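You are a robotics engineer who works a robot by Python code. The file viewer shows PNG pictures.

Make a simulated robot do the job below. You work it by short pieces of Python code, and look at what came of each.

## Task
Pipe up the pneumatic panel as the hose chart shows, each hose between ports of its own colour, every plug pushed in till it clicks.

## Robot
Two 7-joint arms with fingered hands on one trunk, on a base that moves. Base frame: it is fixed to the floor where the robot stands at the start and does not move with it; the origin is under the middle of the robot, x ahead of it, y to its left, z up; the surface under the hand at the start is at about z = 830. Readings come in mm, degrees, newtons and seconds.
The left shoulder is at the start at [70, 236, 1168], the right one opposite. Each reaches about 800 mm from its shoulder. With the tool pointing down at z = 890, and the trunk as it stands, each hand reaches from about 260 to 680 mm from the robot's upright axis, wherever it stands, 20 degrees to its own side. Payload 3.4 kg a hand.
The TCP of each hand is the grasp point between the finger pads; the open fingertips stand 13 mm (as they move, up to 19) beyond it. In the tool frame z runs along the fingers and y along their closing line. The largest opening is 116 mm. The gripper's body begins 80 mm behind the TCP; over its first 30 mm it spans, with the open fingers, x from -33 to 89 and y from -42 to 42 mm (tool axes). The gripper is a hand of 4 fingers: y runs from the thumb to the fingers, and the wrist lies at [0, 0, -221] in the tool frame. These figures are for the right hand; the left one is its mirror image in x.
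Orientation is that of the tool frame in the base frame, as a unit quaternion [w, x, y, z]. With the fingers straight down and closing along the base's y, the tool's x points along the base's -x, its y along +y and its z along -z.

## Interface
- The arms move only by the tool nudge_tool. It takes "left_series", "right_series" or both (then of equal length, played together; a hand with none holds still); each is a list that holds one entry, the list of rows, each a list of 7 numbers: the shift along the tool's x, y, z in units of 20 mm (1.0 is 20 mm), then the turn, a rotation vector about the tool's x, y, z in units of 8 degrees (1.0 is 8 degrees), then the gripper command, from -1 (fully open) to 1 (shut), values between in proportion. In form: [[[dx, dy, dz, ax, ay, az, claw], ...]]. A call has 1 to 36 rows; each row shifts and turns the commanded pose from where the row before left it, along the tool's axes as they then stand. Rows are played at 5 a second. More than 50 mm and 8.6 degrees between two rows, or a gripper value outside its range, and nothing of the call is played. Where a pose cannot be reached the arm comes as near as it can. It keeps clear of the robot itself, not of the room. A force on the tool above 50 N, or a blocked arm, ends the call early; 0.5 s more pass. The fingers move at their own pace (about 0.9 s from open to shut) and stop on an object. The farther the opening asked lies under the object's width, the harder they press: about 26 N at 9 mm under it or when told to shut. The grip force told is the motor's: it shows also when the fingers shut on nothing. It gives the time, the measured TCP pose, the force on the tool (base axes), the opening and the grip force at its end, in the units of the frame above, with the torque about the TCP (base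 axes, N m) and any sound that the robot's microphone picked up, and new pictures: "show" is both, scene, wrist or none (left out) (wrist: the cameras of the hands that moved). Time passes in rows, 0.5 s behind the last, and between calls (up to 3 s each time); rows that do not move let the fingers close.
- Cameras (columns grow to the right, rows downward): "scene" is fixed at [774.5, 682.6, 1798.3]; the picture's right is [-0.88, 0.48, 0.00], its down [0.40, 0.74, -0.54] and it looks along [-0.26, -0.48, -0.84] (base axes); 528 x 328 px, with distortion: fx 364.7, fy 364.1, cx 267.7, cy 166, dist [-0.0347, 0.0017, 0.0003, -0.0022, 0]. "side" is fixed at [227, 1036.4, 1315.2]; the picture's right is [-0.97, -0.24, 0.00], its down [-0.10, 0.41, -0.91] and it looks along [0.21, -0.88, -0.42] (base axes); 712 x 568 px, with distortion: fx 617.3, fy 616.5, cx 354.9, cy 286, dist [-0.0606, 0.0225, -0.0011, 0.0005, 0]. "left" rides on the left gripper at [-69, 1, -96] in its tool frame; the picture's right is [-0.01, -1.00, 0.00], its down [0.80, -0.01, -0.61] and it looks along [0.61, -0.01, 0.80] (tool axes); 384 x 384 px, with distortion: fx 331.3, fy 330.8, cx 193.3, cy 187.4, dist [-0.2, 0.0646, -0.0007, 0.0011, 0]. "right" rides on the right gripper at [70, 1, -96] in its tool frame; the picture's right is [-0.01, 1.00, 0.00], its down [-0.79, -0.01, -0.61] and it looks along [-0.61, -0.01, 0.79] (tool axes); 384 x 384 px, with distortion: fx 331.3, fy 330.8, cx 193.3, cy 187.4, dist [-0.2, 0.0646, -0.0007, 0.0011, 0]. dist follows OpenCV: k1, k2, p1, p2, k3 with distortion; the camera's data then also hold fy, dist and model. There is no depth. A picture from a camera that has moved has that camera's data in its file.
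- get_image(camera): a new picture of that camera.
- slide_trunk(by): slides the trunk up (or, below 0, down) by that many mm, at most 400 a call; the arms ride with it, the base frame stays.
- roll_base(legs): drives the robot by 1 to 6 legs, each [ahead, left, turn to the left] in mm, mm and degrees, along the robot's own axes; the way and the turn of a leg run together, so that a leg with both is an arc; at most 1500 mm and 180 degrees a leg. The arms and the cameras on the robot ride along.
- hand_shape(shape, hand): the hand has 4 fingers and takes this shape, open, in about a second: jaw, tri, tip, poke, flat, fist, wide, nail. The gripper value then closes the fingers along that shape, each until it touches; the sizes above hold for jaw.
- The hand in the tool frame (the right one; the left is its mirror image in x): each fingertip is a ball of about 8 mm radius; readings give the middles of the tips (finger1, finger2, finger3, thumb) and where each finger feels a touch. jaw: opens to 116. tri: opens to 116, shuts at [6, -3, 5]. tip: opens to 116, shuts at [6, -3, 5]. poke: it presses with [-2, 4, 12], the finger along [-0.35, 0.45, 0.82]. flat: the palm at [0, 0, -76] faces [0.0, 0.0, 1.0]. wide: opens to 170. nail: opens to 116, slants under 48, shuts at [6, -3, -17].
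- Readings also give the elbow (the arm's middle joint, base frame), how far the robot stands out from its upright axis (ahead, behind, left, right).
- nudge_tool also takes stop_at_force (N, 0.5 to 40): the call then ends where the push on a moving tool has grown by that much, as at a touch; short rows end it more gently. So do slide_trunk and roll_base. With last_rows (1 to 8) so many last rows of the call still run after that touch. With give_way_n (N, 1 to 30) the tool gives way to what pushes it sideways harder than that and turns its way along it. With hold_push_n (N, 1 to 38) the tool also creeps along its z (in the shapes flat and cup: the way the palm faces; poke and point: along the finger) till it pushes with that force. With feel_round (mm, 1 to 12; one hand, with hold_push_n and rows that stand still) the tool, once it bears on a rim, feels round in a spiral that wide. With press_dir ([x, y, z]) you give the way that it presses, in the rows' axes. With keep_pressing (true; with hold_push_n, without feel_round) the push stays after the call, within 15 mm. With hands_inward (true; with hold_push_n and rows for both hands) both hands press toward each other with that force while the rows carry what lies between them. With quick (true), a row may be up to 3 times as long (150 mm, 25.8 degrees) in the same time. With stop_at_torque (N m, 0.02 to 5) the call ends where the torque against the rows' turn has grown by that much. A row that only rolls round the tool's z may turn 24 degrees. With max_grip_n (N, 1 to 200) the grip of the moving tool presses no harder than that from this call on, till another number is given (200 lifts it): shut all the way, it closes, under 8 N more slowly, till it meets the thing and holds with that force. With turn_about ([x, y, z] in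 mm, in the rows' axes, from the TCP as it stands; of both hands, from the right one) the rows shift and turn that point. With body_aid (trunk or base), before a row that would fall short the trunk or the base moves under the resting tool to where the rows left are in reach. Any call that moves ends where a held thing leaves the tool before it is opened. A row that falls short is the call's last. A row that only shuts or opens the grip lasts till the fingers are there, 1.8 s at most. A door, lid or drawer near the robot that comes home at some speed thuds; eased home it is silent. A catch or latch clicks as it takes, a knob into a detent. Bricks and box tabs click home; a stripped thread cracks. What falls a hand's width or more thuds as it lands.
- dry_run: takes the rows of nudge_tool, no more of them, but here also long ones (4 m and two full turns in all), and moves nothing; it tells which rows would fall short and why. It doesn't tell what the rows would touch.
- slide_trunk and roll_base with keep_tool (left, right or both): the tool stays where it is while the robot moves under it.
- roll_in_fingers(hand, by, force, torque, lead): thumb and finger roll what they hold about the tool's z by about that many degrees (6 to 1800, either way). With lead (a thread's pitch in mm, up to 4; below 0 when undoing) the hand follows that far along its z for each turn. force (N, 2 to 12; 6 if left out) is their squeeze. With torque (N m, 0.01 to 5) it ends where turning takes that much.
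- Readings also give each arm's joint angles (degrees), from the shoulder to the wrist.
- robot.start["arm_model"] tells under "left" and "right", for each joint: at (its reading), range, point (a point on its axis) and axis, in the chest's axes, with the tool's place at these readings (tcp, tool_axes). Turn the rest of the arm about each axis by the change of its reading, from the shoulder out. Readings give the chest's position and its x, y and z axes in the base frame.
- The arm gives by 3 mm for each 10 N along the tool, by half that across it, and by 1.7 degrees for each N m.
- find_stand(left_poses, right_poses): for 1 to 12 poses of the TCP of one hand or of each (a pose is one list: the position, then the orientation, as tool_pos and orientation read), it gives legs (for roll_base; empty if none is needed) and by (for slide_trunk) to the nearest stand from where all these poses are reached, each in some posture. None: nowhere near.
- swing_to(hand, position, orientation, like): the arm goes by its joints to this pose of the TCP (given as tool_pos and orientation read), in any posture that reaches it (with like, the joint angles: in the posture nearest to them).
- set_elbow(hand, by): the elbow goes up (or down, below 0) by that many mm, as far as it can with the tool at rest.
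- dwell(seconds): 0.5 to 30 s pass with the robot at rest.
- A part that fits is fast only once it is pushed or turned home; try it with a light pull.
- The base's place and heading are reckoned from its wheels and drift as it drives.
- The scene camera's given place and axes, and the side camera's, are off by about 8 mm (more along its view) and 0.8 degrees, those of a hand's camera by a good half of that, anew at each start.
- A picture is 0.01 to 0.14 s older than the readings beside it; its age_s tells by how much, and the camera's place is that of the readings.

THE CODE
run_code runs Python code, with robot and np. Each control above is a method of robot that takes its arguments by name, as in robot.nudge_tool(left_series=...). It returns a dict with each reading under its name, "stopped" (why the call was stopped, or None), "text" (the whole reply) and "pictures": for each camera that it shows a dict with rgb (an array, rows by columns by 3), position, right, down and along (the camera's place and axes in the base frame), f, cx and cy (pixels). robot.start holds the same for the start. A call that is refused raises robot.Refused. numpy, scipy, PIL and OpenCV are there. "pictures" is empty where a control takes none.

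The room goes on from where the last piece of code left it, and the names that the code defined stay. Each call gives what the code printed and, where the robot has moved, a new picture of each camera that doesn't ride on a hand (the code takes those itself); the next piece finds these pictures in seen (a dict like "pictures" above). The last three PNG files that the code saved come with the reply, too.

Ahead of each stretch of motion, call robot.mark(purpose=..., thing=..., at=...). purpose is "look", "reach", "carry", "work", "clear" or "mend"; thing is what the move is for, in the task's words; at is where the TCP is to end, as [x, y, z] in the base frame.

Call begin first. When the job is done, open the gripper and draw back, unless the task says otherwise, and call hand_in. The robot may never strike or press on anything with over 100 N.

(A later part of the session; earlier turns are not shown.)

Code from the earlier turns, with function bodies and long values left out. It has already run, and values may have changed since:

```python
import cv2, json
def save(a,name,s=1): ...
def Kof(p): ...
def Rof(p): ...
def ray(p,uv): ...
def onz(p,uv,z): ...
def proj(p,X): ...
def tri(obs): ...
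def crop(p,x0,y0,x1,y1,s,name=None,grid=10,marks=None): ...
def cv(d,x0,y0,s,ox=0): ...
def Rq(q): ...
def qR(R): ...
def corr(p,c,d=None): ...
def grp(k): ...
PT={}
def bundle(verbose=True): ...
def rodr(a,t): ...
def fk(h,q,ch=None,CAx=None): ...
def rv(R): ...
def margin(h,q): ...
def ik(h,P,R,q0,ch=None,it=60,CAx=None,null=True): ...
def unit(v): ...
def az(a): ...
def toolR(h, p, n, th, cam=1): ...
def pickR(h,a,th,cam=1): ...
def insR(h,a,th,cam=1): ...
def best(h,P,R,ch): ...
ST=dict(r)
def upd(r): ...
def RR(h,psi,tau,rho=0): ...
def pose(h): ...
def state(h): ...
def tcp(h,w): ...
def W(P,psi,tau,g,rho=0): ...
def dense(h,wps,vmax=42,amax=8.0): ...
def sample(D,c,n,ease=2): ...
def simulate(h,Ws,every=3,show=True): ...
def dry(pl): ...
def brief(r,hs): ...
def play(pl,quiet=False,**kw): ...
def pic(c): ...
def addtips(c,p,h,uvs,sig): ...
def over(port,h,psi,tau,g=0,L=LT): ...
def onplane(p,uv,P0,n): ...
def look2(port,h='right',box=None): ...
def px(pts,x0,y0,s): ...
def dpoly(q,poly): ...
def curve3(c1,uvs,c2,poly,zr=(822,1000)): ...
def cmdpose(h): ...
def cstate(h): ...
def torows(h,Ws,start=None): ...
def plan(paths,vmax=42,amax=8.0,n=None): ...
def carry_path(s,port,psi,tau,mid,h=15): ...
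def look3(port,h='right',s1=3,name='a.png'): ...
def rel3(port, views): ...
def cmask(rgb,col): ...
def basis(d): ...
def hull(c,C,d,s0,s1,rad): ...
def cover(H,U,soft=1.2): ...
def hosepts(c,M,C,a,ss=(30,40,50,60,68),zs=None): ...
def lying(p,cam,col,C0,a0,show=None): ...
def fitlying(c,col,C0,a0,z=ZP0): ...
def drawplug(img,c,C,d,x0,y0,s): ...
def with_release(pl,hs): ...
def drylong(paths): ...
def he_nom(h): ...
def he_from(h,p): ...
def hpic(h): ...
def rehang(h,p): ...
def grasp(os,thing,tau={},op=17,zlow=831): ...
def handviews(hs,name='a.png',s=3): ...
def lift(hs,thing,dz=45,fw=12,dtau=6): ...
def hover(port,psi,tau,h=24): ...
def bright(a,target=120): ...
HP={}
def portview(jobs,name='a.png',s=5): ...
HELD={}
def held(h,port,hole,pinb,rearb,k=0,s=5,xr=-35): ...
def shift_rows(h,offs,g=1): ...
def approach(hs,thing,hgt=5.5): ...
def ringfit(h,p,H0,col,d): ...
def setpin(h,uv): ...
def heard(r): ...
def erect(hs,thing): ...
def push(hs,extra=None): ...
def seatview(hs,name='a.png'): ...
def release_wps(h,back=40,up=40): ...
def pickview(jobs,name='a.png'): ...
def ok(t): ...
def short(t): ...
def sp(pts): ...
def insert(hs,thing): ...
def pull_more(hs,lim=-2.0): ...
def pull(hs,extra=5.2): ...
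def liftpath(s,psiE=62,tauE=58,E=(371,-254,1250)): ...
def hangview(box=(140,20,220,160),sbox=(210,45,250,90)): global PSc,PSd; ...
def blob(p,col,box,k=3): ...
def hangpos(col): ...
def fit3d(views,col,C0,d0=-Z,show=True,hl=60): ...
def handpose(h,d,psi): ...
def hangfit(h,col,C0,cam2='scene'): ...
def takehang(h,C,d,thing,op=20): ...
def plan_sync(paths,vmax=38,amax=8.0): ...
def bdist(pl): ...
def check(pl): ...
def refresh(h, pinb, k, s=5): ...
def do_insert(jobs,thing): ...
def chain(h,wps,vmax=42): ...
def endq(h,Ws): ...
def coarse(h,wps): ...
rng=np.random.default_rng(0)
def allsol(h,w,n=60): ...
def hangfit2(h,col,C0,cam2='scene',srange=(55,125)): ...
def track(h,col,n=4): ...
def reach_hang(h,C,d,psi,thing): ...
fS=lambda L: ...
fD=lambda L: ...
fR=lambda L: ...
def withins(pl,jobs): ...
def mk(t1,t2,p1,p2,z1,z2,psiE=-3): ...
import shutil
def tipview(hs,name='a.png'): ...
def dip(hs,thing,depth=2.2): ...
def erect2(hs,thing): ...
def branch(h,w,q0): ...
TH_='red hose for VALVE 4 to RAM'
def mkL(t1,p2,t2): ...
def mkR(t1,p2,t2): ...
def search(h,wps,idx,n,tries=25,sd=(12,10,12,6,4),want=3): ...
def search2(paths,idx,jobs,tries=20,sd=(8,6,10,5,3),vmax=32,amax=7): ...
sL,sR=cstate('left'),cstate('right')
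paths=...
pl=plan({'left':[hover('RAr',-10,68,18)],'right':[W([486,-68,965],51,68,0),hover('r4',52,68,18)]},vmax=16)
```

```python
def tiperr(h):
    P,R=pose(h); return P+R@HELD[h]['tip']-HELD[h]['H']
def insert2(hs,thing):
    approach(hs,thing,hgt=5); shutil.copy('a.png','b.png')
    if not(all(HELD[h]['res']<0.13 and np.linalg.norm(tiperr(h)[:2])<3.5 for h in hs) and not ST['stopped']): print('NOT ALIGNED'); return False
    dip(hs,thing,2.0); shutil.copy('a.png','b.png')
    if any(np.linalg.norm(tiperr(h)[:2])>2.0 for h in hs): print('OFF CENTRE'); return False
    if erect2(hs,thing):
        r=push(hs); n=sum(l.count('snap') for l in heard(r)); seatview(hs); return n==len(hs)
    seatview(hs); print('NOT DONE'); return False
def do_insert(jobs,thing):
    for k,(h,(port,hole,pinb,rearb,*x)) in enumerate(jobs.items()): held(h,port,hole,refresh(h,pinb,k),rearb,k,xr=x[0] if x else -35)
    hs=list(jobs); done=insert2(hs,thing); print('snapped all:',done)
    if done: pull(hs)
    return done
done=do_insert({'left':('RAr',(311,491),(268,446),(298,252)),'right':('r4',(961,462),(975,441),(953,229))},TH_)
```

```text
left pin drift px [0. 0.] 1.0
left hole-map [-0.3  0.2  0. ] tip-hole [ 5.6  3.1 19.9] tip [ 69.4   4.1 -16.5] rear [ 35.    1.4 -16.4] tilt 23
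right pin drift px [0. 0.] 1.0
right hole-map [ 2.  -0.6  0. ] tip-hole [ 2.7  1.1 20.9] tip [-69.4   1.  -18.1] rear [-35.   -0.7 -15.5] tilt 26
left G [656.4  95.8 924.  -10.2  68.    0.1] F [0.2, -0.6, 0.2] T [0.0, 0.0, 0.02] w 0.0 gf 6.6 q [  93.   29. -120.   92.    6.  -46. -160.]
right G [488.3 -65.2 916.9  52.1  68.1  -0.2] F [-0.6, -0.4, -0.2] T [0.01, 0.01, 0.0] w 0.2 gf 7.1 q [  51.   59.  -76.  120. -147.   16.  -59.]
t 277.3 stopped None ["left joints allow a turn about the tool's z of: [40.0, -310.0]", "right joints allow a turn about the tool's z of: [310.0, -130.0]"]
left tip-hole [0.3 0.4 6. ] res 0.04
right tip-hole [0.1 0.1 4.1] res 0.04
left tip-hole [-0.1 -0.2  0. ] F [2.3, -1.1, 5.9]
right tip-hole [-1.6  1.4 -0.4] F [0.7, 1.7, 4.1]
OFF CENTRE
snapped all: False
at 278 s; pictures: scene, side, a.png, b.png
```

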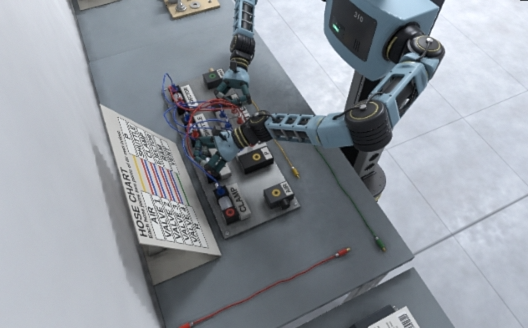

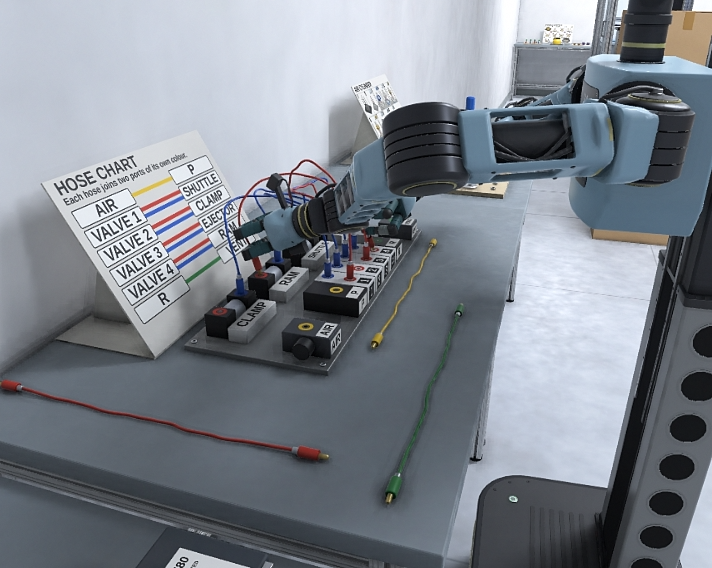

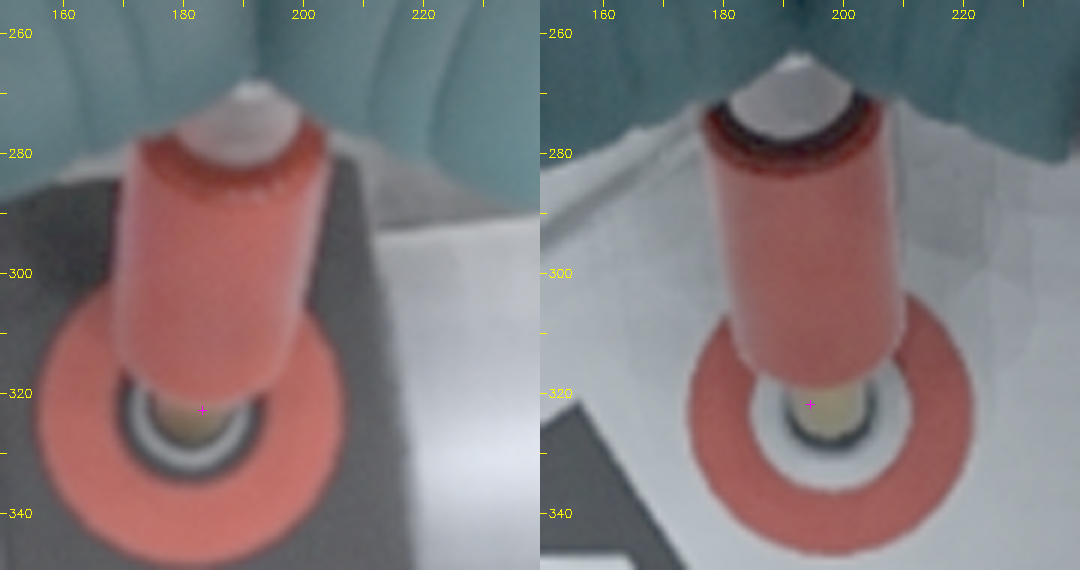

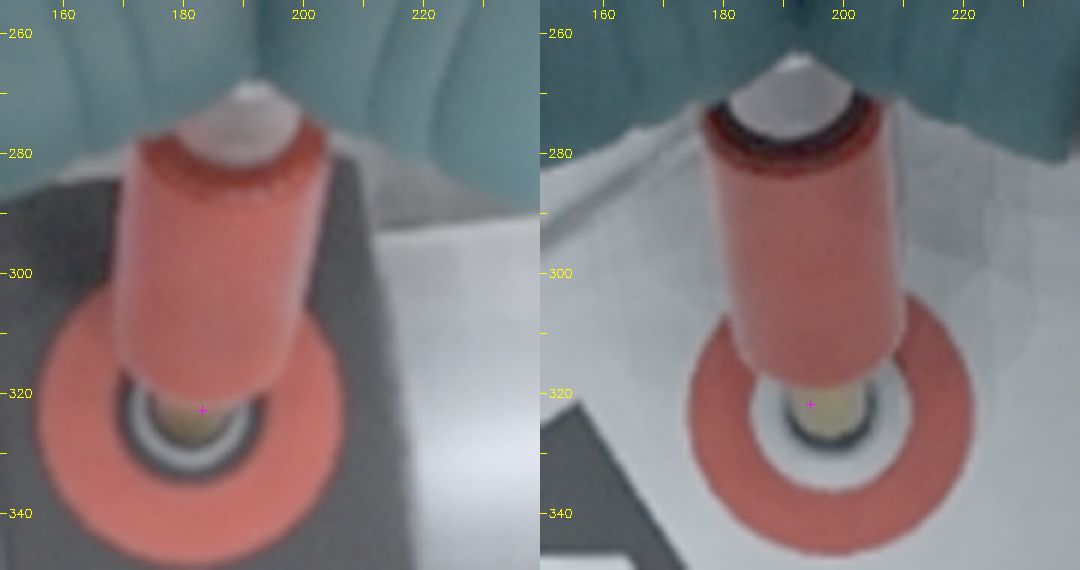

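```python
def finish(hs,thing):
    if erect2(hs,thing):
        r=push(hs); n=sum(l.count('snap') for l in heard(r)); seatview(hs)
        if n==len(hs): pull(hs); return True
    else: seatview(hs)
    print('NOT DONE'); return False
done=finish(['left','right'],TH_)
```

```text
erect {'left': [-0.3, 0.3, 7.0], 'right': [-0.1, 0.5, 6.1]} None []
push {'left': [2.2, 0.0, 19.3], 'right': [0.8, 1.0, 19.6]} None ['heard: snap, snap']
left J over port [-1.4  2.  29.6]
right J over port [-2.7 -0.7 29.4]
pull {'left': [-0.6, 0.0, -4.1], 'right': [-1.6, 1.2, -3.0]} []
left J over port [-1.6  0.7 34.8]
right J over port [ 0.7 -2.5 34.1]
at 282 s; pictures: scene, side, a.png
```

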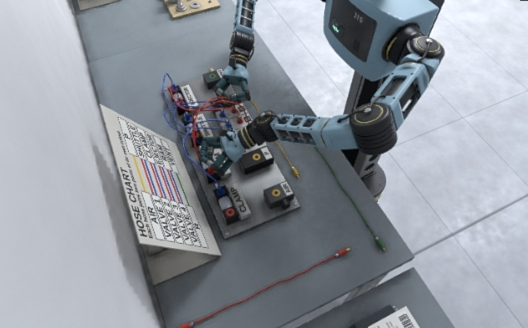

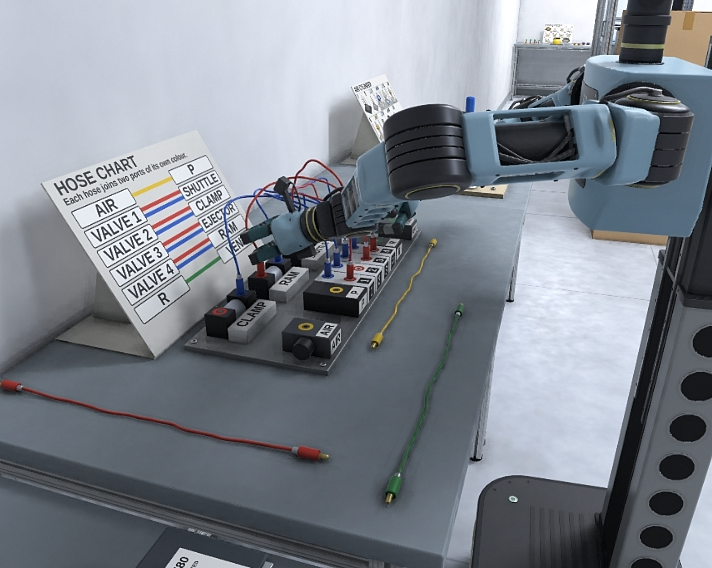

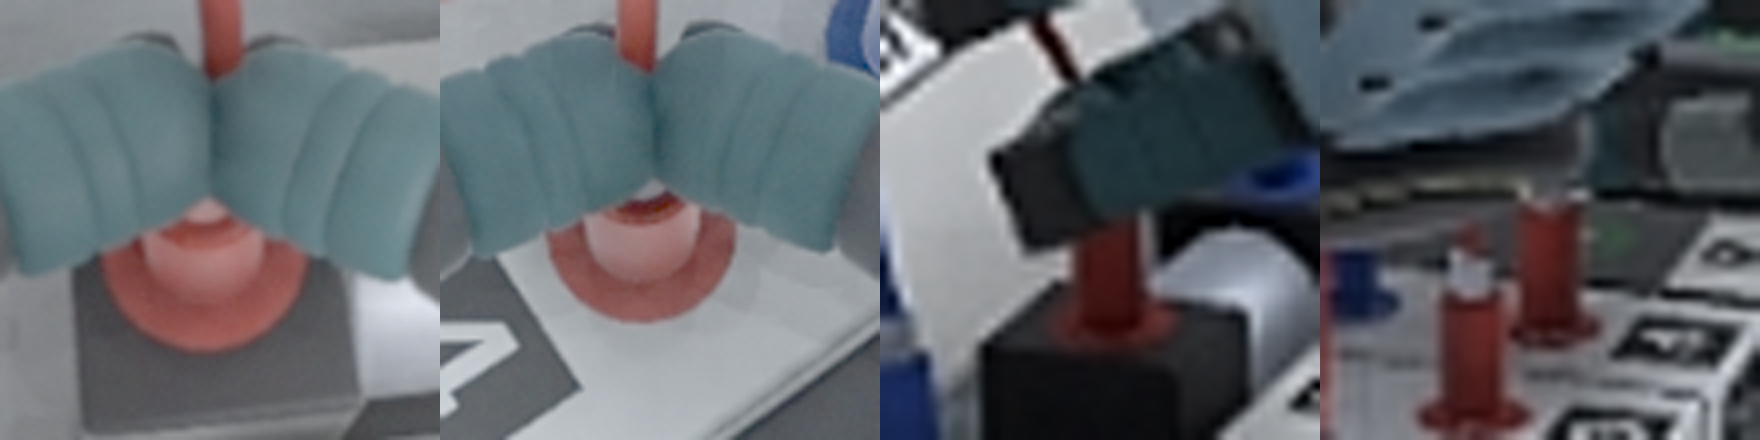

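```python
TH_='red hose for VALVE 2 to CLAMP'
A=PT['R3_N']-28*az(177)
wL=release_wps('left',45,28)+[W([545,165,970],-22,70,22),W([500,270,985],-30,66,20),W([470,400,945],-16,30,17),W([A[0]+1,A[1]-6,885],-4,4,15),W([A[0],A[1],870],-3,0,15)]
wR=release_wps('right',40,35)+[W([412,-80,975],66,76,26),W([398,-10,980],76,81,26),W([398,45,980],78,82,26)]
res=search('left',wL,[2,3],20,want=4,sd=(10,12,10,6,4))
for m,w in res: print(round(m),w[2:4,:5].round().tolist())
check(plan({'right':wR},n=20)); simulate('left',plan({'left':wL},n=20)['left'])
```

```text
left ok 1 of 25 [11]
11 [[540.0, 155.0, 954.0, -32.0, 70.0], [484.0, 270.0, 977.0, -33.0, 75.0]]
20 ['every row is in reach'] {'right': 11}
0 [626. 105. 924. -10.  67.   0.  23.] [  98.   31. -126.  100.    5.  -49. -156.] 0.0 [ 316.  357. 1184.]
3 [553. 152. 966. -20.  69.   0.  22.] [ 109.   54. -133.  122.   -6.  -42. -159.] 0.0 [ 245.  444. 1205.]
6 [508. 245. 984. -29.  68.   0.  20.] [ 127.   81. -147.  126.   -9.  -13. -172.] 43.5 [ 130.  503. 1182.]
9 [484. 331. 975. -26.  54.   0.  19.] [ 114.   98. -123.  123.  -99.   30.  -88.] 0.0 [  65.  510. 1147.]
12 [474. 382. 953. -19.  36.   0.  17.] [  97.   92. -103.  116.  -97.   49.  -83.] 0.0 [  87.  510. 1161.]
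15 [461. 442. 923. -10.  18.   0.  16.] [ 89.  86. -96. 102. -94.  64. -84.] 0.0 [ 119.  506. 1162.]
18 [453. 486. 879.  -4.   2.   0.  15.] [ 82.  75. -95.  82. -90.  75. -87.] 0.0 [ 166.  493. 1150.]
19 [452. 489. 870.  -3.   0.   0.  15.] [ 81.  73. -95.  79. -90.  76. -87.] 0.0 [ 175.  489. 1146.]
at 282 s; pictures: scene, side
```

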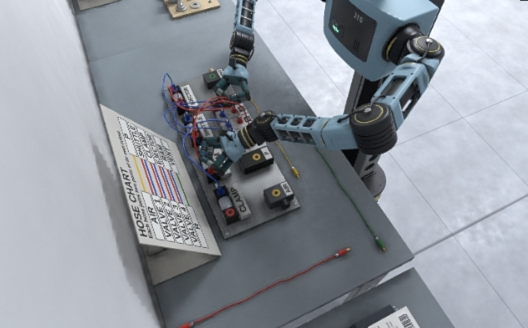

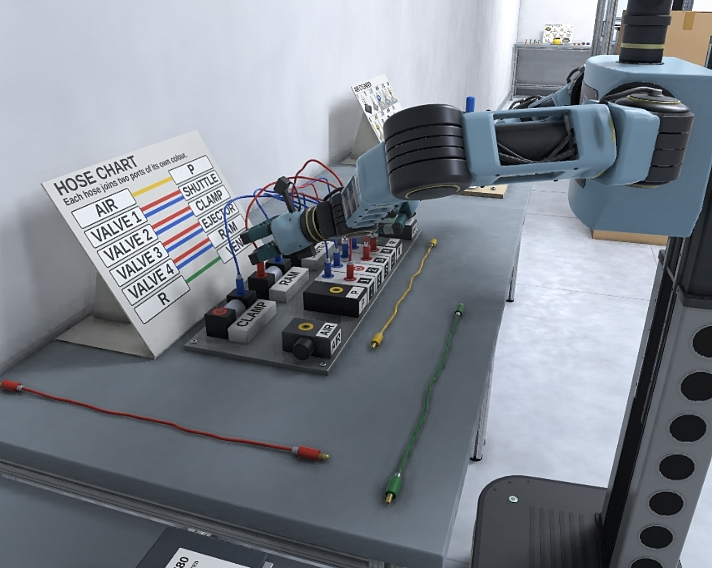

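```python
for a in [(-30,72,-42,72),(-34,73,-46,72),(-32,74,-40,76),(-36,74,-50,68)]:
    wL=release_wps('left',45,28)+[W([555,160,962],a[0],a[1],22),W([515,260,980],a[2],a[3],20),W([475,395,948],-22,32,17),W([A[0]+1,A[1]-6,885],-5,4,15),W([A[0],A[1],870],-3,0,15)]
    print(a,end=' '); res=search('left',wL,[2,3],22,tries=6,want=6,sd=(5,5,5,2,1.5))
```

```text
(-30, 72, -42, 72) left ok 6 of 6 [-1, 8, 15, 5, 15, 12]
(-34, 73, -46, 72) left ok 6 of 6 [2, 9, 12, 10, 9, 8]
(-32, 74, -40, 76) left ok 5 of 6 [-117, -117, -150, 12, 12]
(-36, 74, -50, 68) left ok 6 of 6 [15, 15, 15, 12, 15, 7]
at 282 s; pictures: scene, side
```

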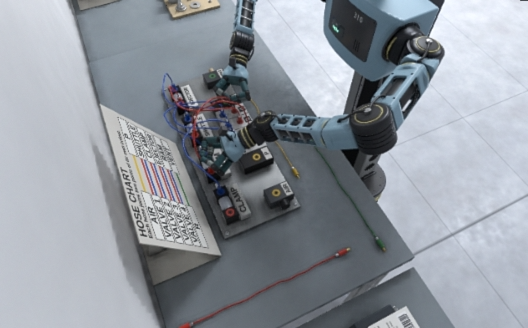

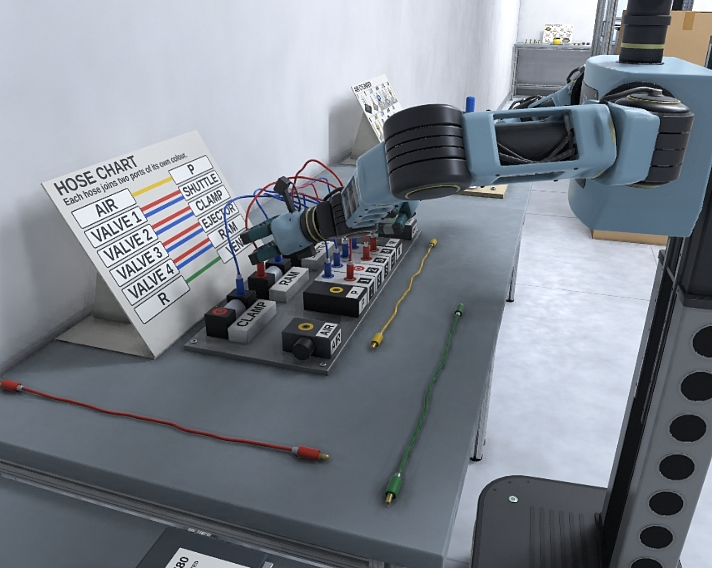

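```python
wL=release_wps('left',45,28)+[W([555,160,962],-32,72.5,22),W([515,260,980],-45,70,20),W([475,395,948],-22,32,17),W([A[0]+1,A[1]-6,885],-5,4,15),W([A[0],A[1],870],-3,0,15)]
pl=plan({'left':wL,'right':wR},n=22); pr_=with_release(pl,['left','right'])
if check(pl) and ok(dry(pr_)):
    robot.mark(purpose='reach',thing=TH_,at=tcp('left',pl['left'][-1])[0].tolist())
    r=play(pr_)
    OS=pickview({'left':('r',PT['R3_N'],177)})
    ps=pic('scene'); pd=pic('side'); crop(ps,150,60,290,230,6,'b.png',grid=10); save(hpic('right')['rgb'],'c.png',2)
```

```text
22 ['every row is in reach'] {'left': 9, 'right': 11}
left G [452.3 489.7 870.6  -2.9   0.2  -0.1] F [0.9, 0.1, -0.8] T [0.0, 0.02, 0.03] w 15.8 gf 0.0 q [ 73.  74. -85.  80. -93.  78. -87.]
right G [399.5  45.  979.3  78.2  81.9   0. ] F [0.7, 0.8, 0.2] T [0.0, 0.04, 0.05] w 25.3 gf 0.0 q [  52.   50.  -77.  122.  -68.   10. -143.]
t 289.3 stopped None ["left joints allow a turn about the tool's z of: [80.0, -250.0]", "right joints allow a turn about the tool's z of: [360.0, -40.0]"]
left C [427.7 491.7 828.9] 176.7 A [455.7 490.2 828.5] -4.7
at 289 s; pictures: scene, side, a.png, b.png, c.png
```

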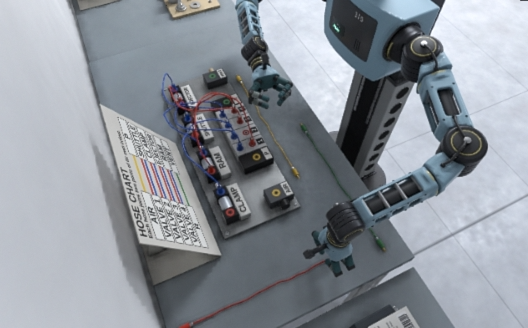

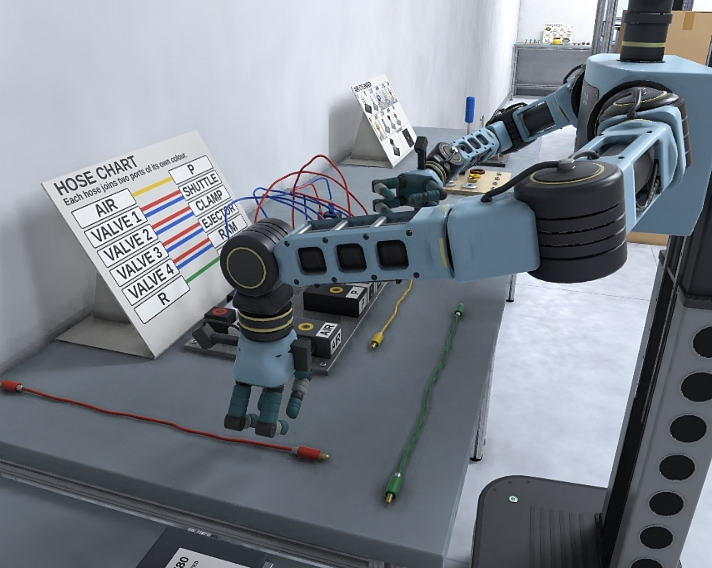

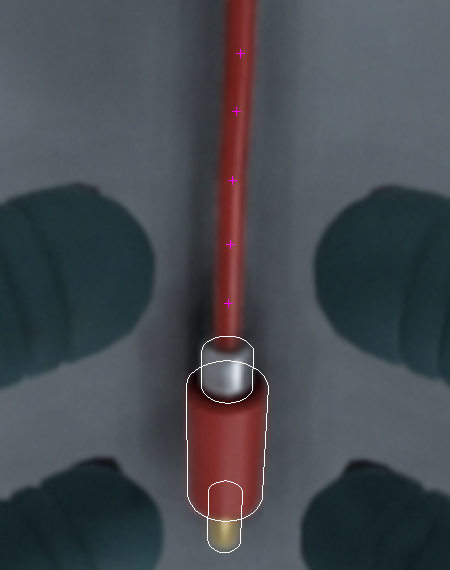

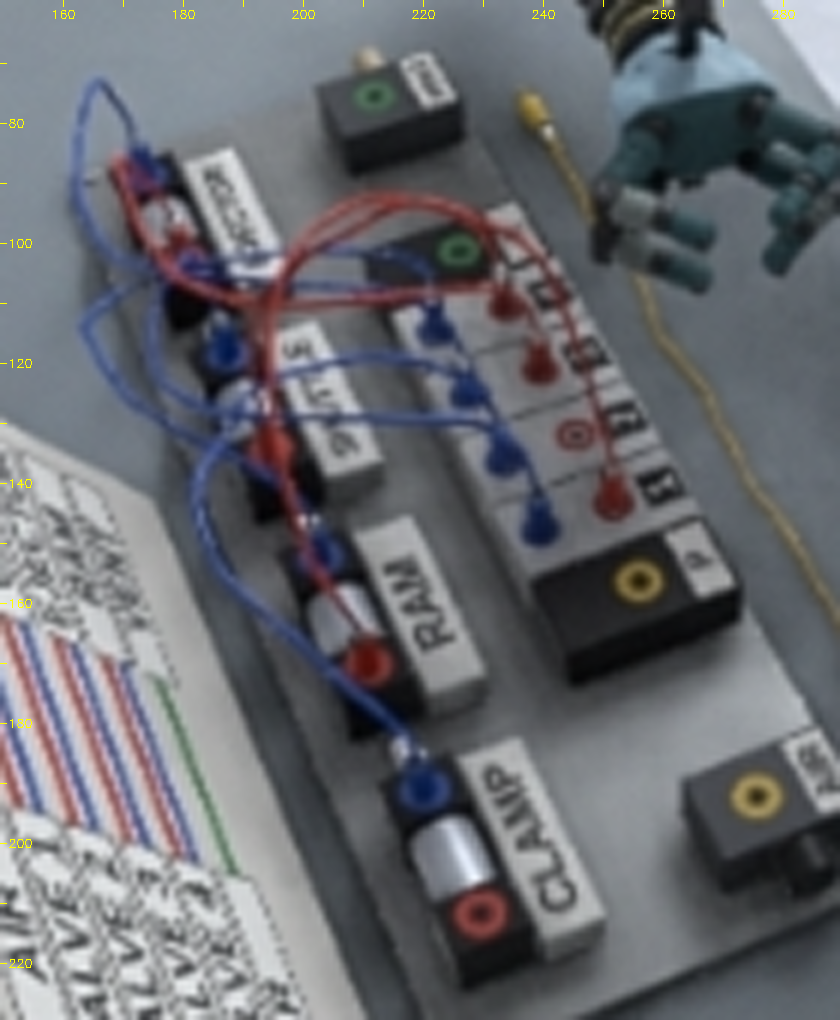

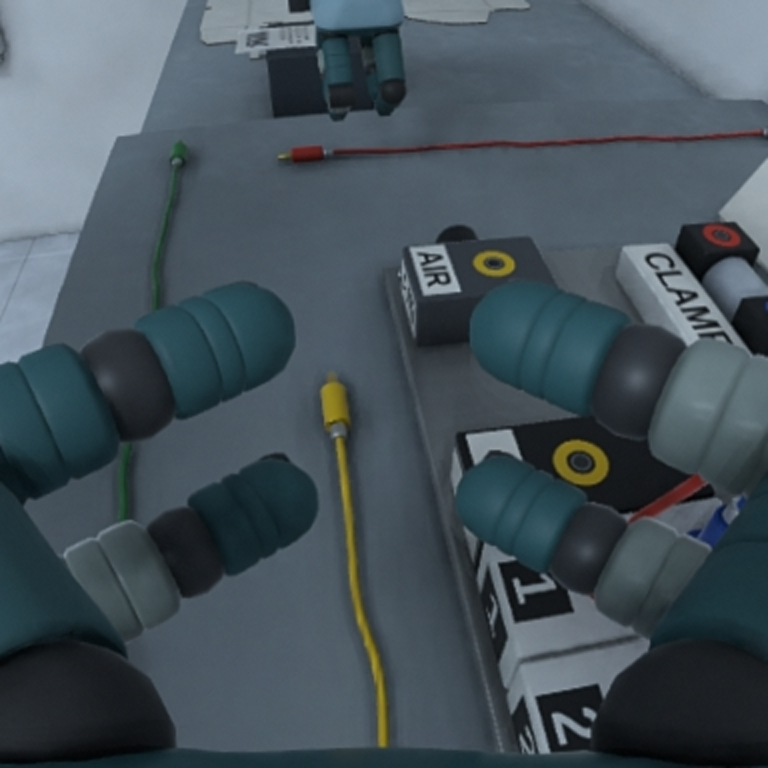

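```python
r=grasp(OS,TH_,op=15)
handviews(['left'])
s=cstate('left')
pl=plan({'left':[W(s[:3]+[1,0,25],s[3],s[4],0),W([435,s[1],1060],s[3]-6,24,0),W([405,s[1]-15,1220],-25,46,0),W([385,360,1256],-46,54,0),W([375,262,1258],-66,58,0)]},vmax=28); print(check(pl))
```

```text
[[-18.8, 8.0, -16.7], [18.3, 8.9, -15.7], [19.3, -7.7, -16.1], [-19.1, -5.0, -16.3]]
left G [456.5 489.7 831.   -4.4  -0.2  -0. ] F [-0.1, 1.0, 2.3] T [-0.01, -0.09, 0.05] w 0.2 gf 6.8 q [ 69.  70. -86.  74. -93.  73. -90.]
t 292.0 stopped None ["left joints allow a turn about the tool's z of: [80.0, -260.0]"]
25 ['every row is in reach'] {'left': 30}
True
at 292 s; pictures: scene, side, a.png
```

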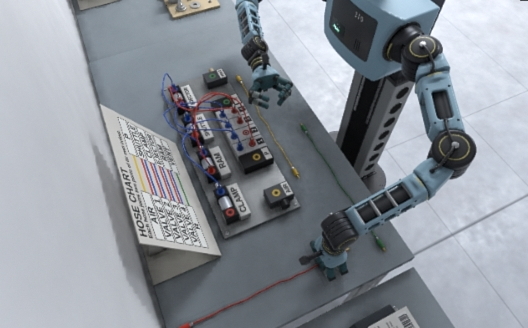

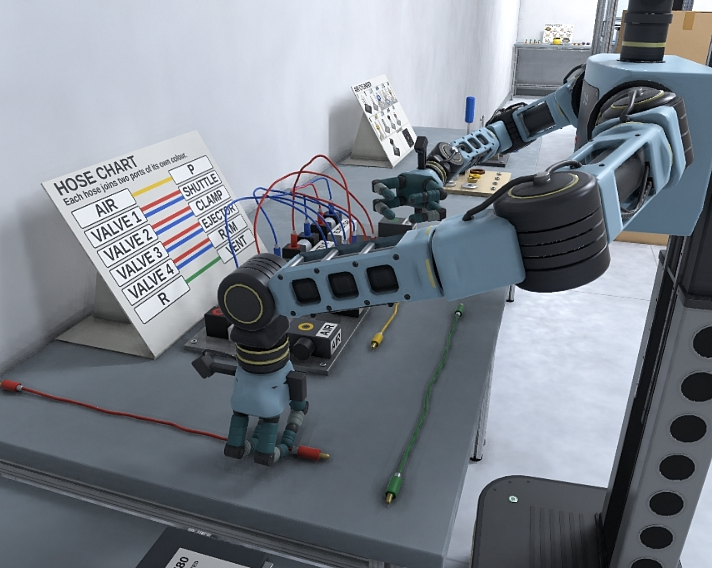

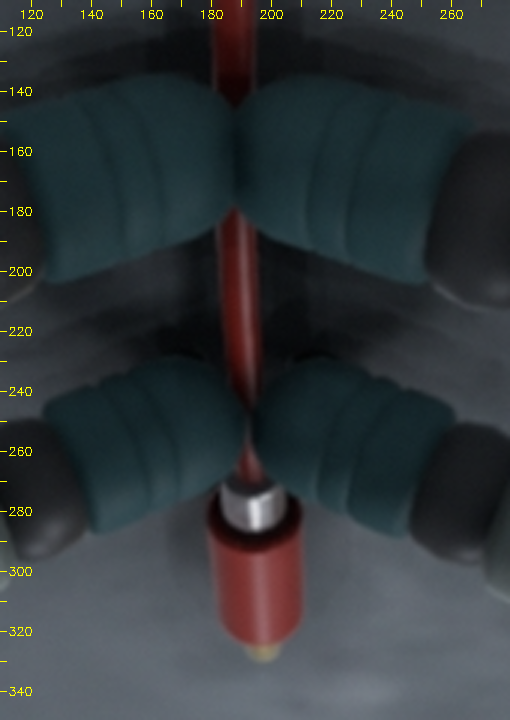

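```python
robot.mark(purpose='carry',thing=TH_,at=tcp('left',pl['left'][-1])[0].tolist())
r=play(pl)
save(np.hstack([hpic('left')['rgb'],hpic('right')['rgb']]),'b.png',1.5)
```

```text
left G [ 375.   262.8 1256.4  -66.5   58.     0.1] F [-0.7, 0.8, -0.8] T [0.0, -0.03, -0.01] w 0.2 gf 7.1 q [  96.   89.  -53.  114.  -40.   77. -117.]
t 297.9 stopped None ["left joints allow a turn about the tool's z of: [50.0, -290.0]"]
at 298 s; pictures: scene, side, b.png
```

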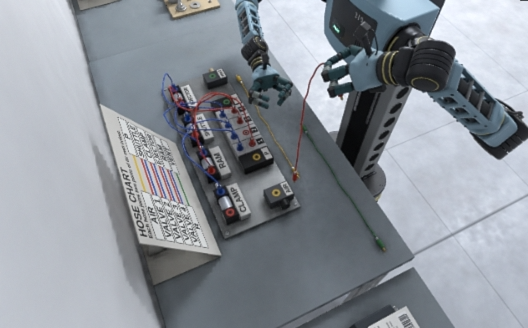

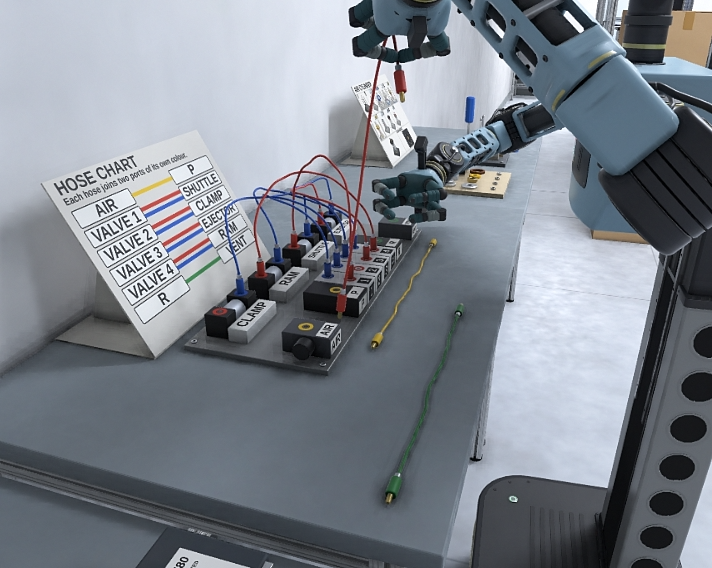

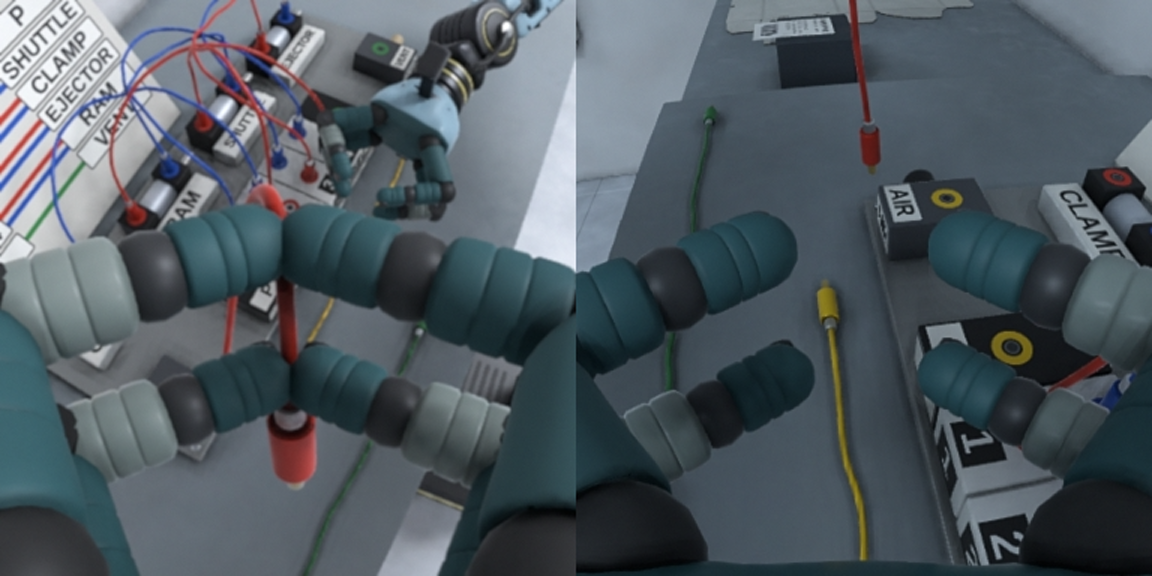

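```python
p=hpic('right'); ps=pic('scene'); pd=pic('side')
u,v=proj(corr(pd,'side'),np.array([405,210,930.])).astype(int)
save(np.hstack([cv2.resize(p['rgb'],None,fx=1.5,fy=1.5),crop(pd,u-72,v-90,u+72,v+54,4,grid=0)]),'b.png')
```

```text
at 301 s; pictures: b.png
```

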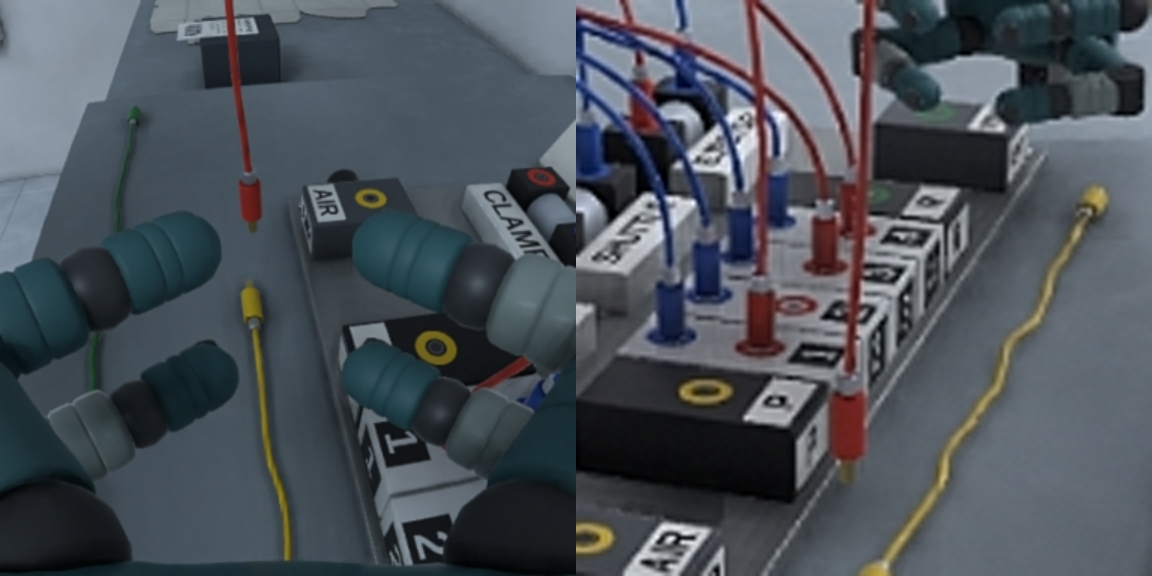

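```python
C,d=hangfit('right','r',[410,208,912]); print(handpose('right',d,78))
```

```text
plug [408.1 214.7 908.3] dir [0.029, -0.001, -1.0] A in tool [-38.5 -26.6 154.4] B in tool [ -0.9 -27.7 148.9]
[90.3 -1.7]
at 302 s; pictures: a.png
```

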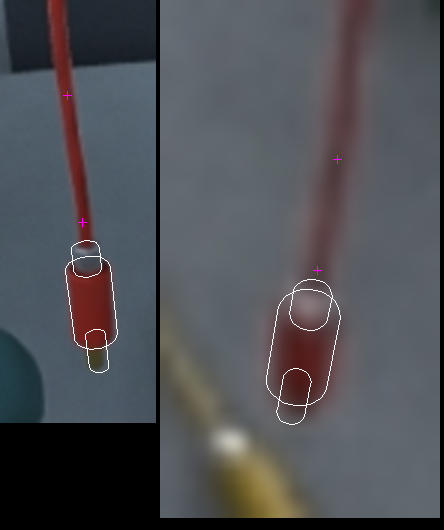

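```python
reach_hang('right',C,d,76,TH_)
C,d=hangfit('right','r',C); C2,C1,pts=hangfit2('right','r',C,srange=(30,100)); handviews(['right'],'b.png')
```

```text
7 ['every row is in reach'] {'right': 23}
right G [399.5 182.  939.3  75.6  88.3  -1.8] F [0.0, -0.4, 0.1] T [0.07, 0.01, 0.03] w 25.3 gf 0.0 q [  62.   21.  -98.  102.  -71.  -14. -140.]
t 303.6 stopped None ["right joints allow a turn about the tool's z of: [360.0, -70.0]"]
plug [404.9 212.3 906.1] dir [0.024, -0.02, -1.0] A in tool [-23.2  -3.2  13.8] B in tool [14.8 -3.1 13.1]
[[ 407.7  225.1  924.4]
 [ 408.2  227.7  928.9]
 [ 408.4  229.7  934.2]
 [ 404.1  213.   953.8]
 [ 403.2  211.1  961.2]
 [ 402.7  210.7  967.4]
 [ 402.6  211.1  973.1]
 [ 402.8  212.9  978.1]
 [ 402.9  214.3  983.4]
 [ 403.   214.7  989.3]
 [ 403.   214.8  995.4]
 [ 402.9  214.3 1001.6]]
size-only fit [406.6 218.9 897.6] vertical under hose [405.3 213.7 903.9]
at 304 s; pictures: scene, side, a.png, b.png
```

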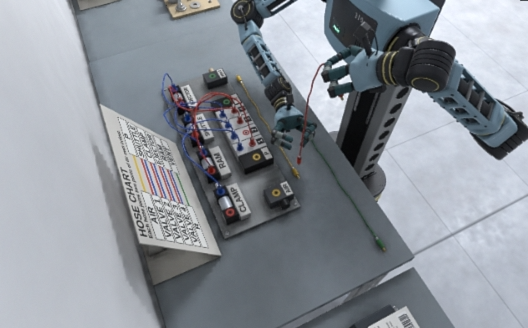

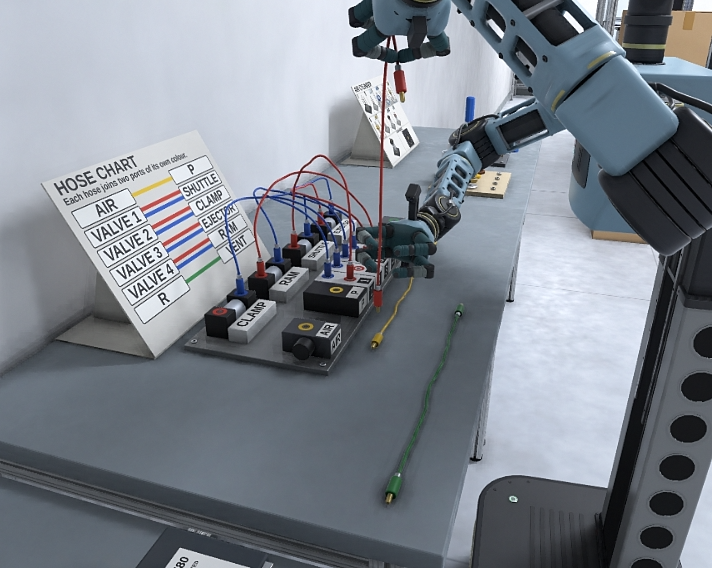

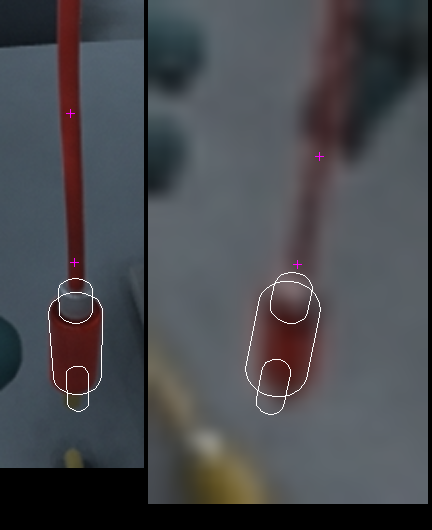

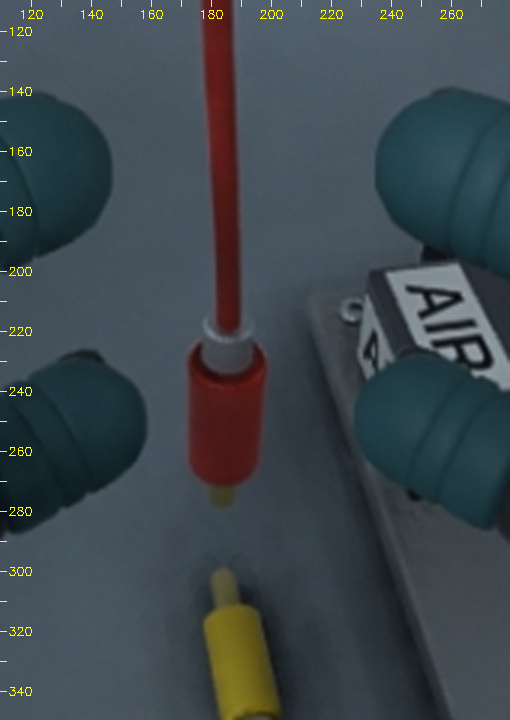

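```python
Cn,dn=fit3d([('right',hpic('right'),1),('scene',pic('scene'),4),('side',pic('side'),2)],'r',C); shutil.copy('a.png','b.png'); print(Cn,dn.round(3).tolist())
if np.linalg.norm(Cn-C)<4:
    takehang('right',Cn+[0,0.3,1.0],d,TH_)
```

```text
[404.5 211.6 906.8] [0.024, 0.001, -1.0]
right G [402.7 212.1 934.9  75.6  88.2  -1.9] F [0.3, 0.7, 0.2] T [0.04, -0.02, -0.04] w 0.2 gf 7.8 q [  62.   15.  -98.   97.  -69.  -15. -141.]
t 306.2 stopped None ["right joints allow a turn about the tool's z of: [360.0, -70.0]"]
[[18.6, 9.7, -16.4], [-19.5, 8.3, -15.5], [-18.7, -7.5, -17.1], [19.0, -7.5, -16.3]]
at 306 s; pictures: scene, side, b.png, a.png
```

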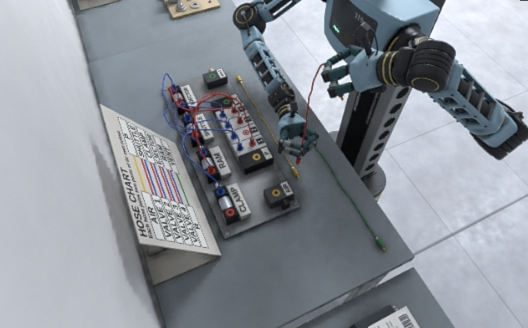

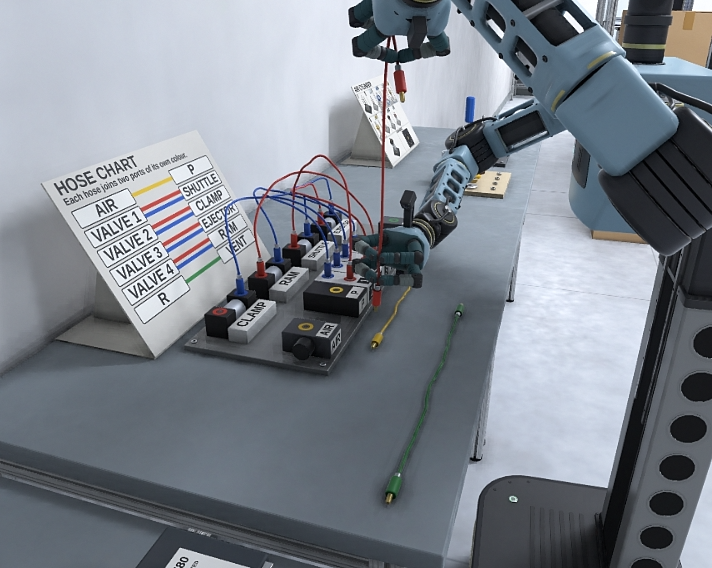

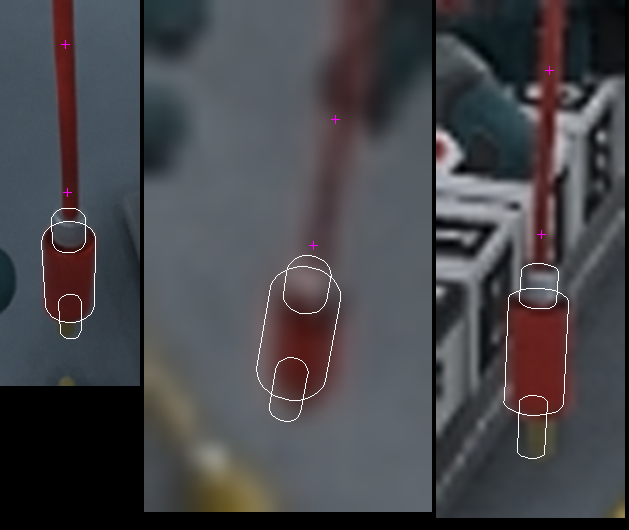

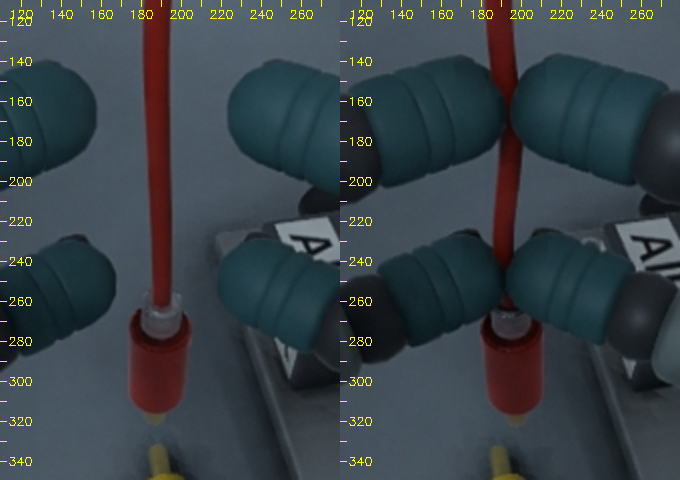

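```python
paths={'right':[W([405,175,965],66,80,0),W([418,110,980],42,72,0),W([445,50,968],17,69,0),W([480,22,950],2,68,0),hover('r2',-2,68,19)],
       'left':[W([415,275,1195],-64,60,0),W([485,262,1105],-60,63,0),W([565,245,1020],-56,66,0),W([630,236,968],-53,67,0),hover('CLr',-52,67,19)]}
pl=search2(paths,{'right':[1,2]},{'left':'CLr','right':'r2'},tries=8,sd=(4,4,5,3,1.5),vmax=30,amax=6)
if pl: print(bdist(pl)); simulate('left',pl['left']); simulate('right',pl['right'])
```

```text
try 0 ok 17 {'right': [[418.0, 110.0, 980.0, 42.0, 72.0], [445.0, 50.0, 968.0, 17.0, 69.0]]}
[301. 268. 241. 220. 206. 196. 191. 191. 195. 202. 211. 222. 234. 245. 252. 255. 256.]
0 [ 381.  265. 1245.  -66.   58.    0.    0.] [  94.   90.  -54.  114.  -40.   75. -120.] 0.0 [  92.  511. 1184.]
3 [ 431.  274. 1173.  -63.   61.    0.    0.] [  85.   92.  -62.  114.  -42.   63. -132.] 0.0 [  85.  512. 1177.]
6 [ 478.  263. 1113.  -60.   63.    0.    0.] [  77.   88.  -67.  112.  -44.   51. -138.] 0.0 [ 109.  510. 1168.]
9 [ 531.  252. 1053.  -58.   65.    0.    0.] [  69.   78.  -68.  104.  -46.   42. -144.] 0.0 [ 149.  500. 1146.]
12 [595. 240. 995. -55.  67.   0.   0.] [  58.   64.  -61.   89.  -52.   39. -149.] 0.0 [ 198.  472. 1102.]
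15 [656. 234. 945. -52.  67.   0.   0.] [  52.   46.  -50.   68.  -62.   45. -154.] 0.0 [ 244.  419. 1054.]
16 [664. 233. 939. -52.  67.   0.   0.] [  51.   43.  -46.   64.  -65.   47. -155.] 0.0 [ 250.  408. 1046.]
0 [404. 205. 942.  74.  86.  -1.   0.] [  70.   15. -105.  100.  -59.  -20. -143.] 0.0 [ 322. -279. 1067.]
3 [407. 160. 970.  61.  78.   0.   0.] [  98.   12. -122.  116.  -23.  -42. -147.] 0.0 [ 341. -270. 1191.]
6 [416. 116. 980.  44.  72.   0.   0.] [ 108.   10. -125.  124.   -1.  -59. -148.] 0.0 [ 334. -258. 1238.]
9 [432.  72. 975.  27.  70.   0.   0.] [ 109.    9. -123.  126.   12.  -75. -147.] 0.0 [ 334. -251. 1239.]
12 [459.  34. 961.   9.  68.   0.   0.] [ 105.    7. -122.  120.   22.  -87. -145.] 0.0 [ 339. -242. 1222.]
15 [499.  18. 938.  -1.  68.   0.   0.] [  99.    5. -122.  110.   24.  -89. -145.] 0.0 [ 343. -234. 1196.]
16 [505.  18. 934.  -2.  68.   0.   0.] [  98.    5. -122.  108.   24.  -89. -146.] 0.0 [ 343. -234. 1190.]
at 306 s; pictures: scene, side
```

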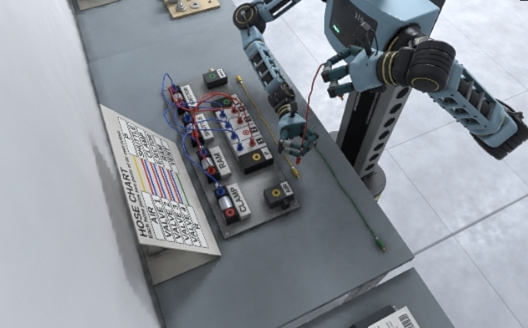

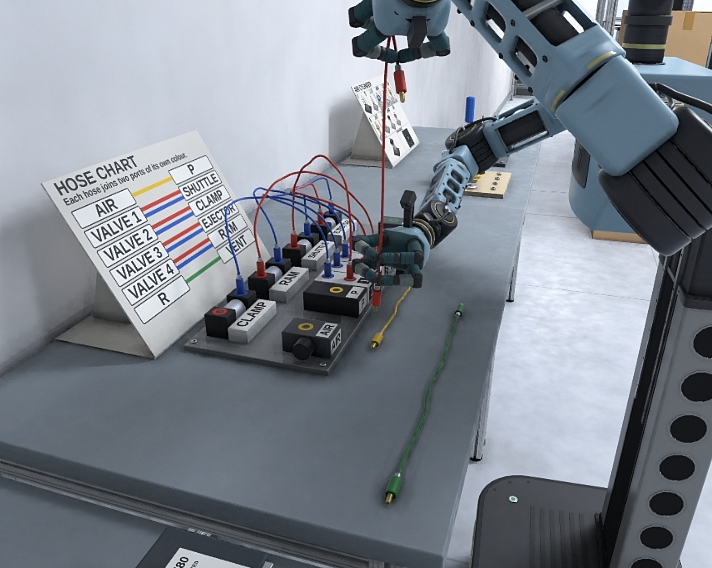

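```python
robot.mark(purpose='carry',thing=TH_,at=tcp('right',pl['right'][-1])[0].tolist()); r=play(pl)
portview({'left':'CLr','right':'r2'}); save(np.hstack([HP['left']['rgb'],HP['right']['rgb']]),'b.png',1.5)
```

```text
right G [506.4  17.7 934.6  -1.6  67.8   0.1] F [-0.6, 0.0, -0.1] T [0.0, -0.01, -0.04] w 0.2 gf 6.6 q [  94.    8. -118.  109.   20.  -90. -150.]
left G [663.5 234.2 938.7 -52.   67.    0. ] F [0.1, -0.6, 0.4] T [-0.02, -0.01, -0.01] w 0.2 gf 7.3 q [  65.   50.  -73.   66.  -41.   38. -164.]
t 310.4 stopped None ["left joints allow a turn about the tool's z of: [10.0, -360.0]", "right joints allow a turn about the tool's z of: [330.0, -50.0]"]
at 310 s; pictures: scene, side, a.png, b.png
```

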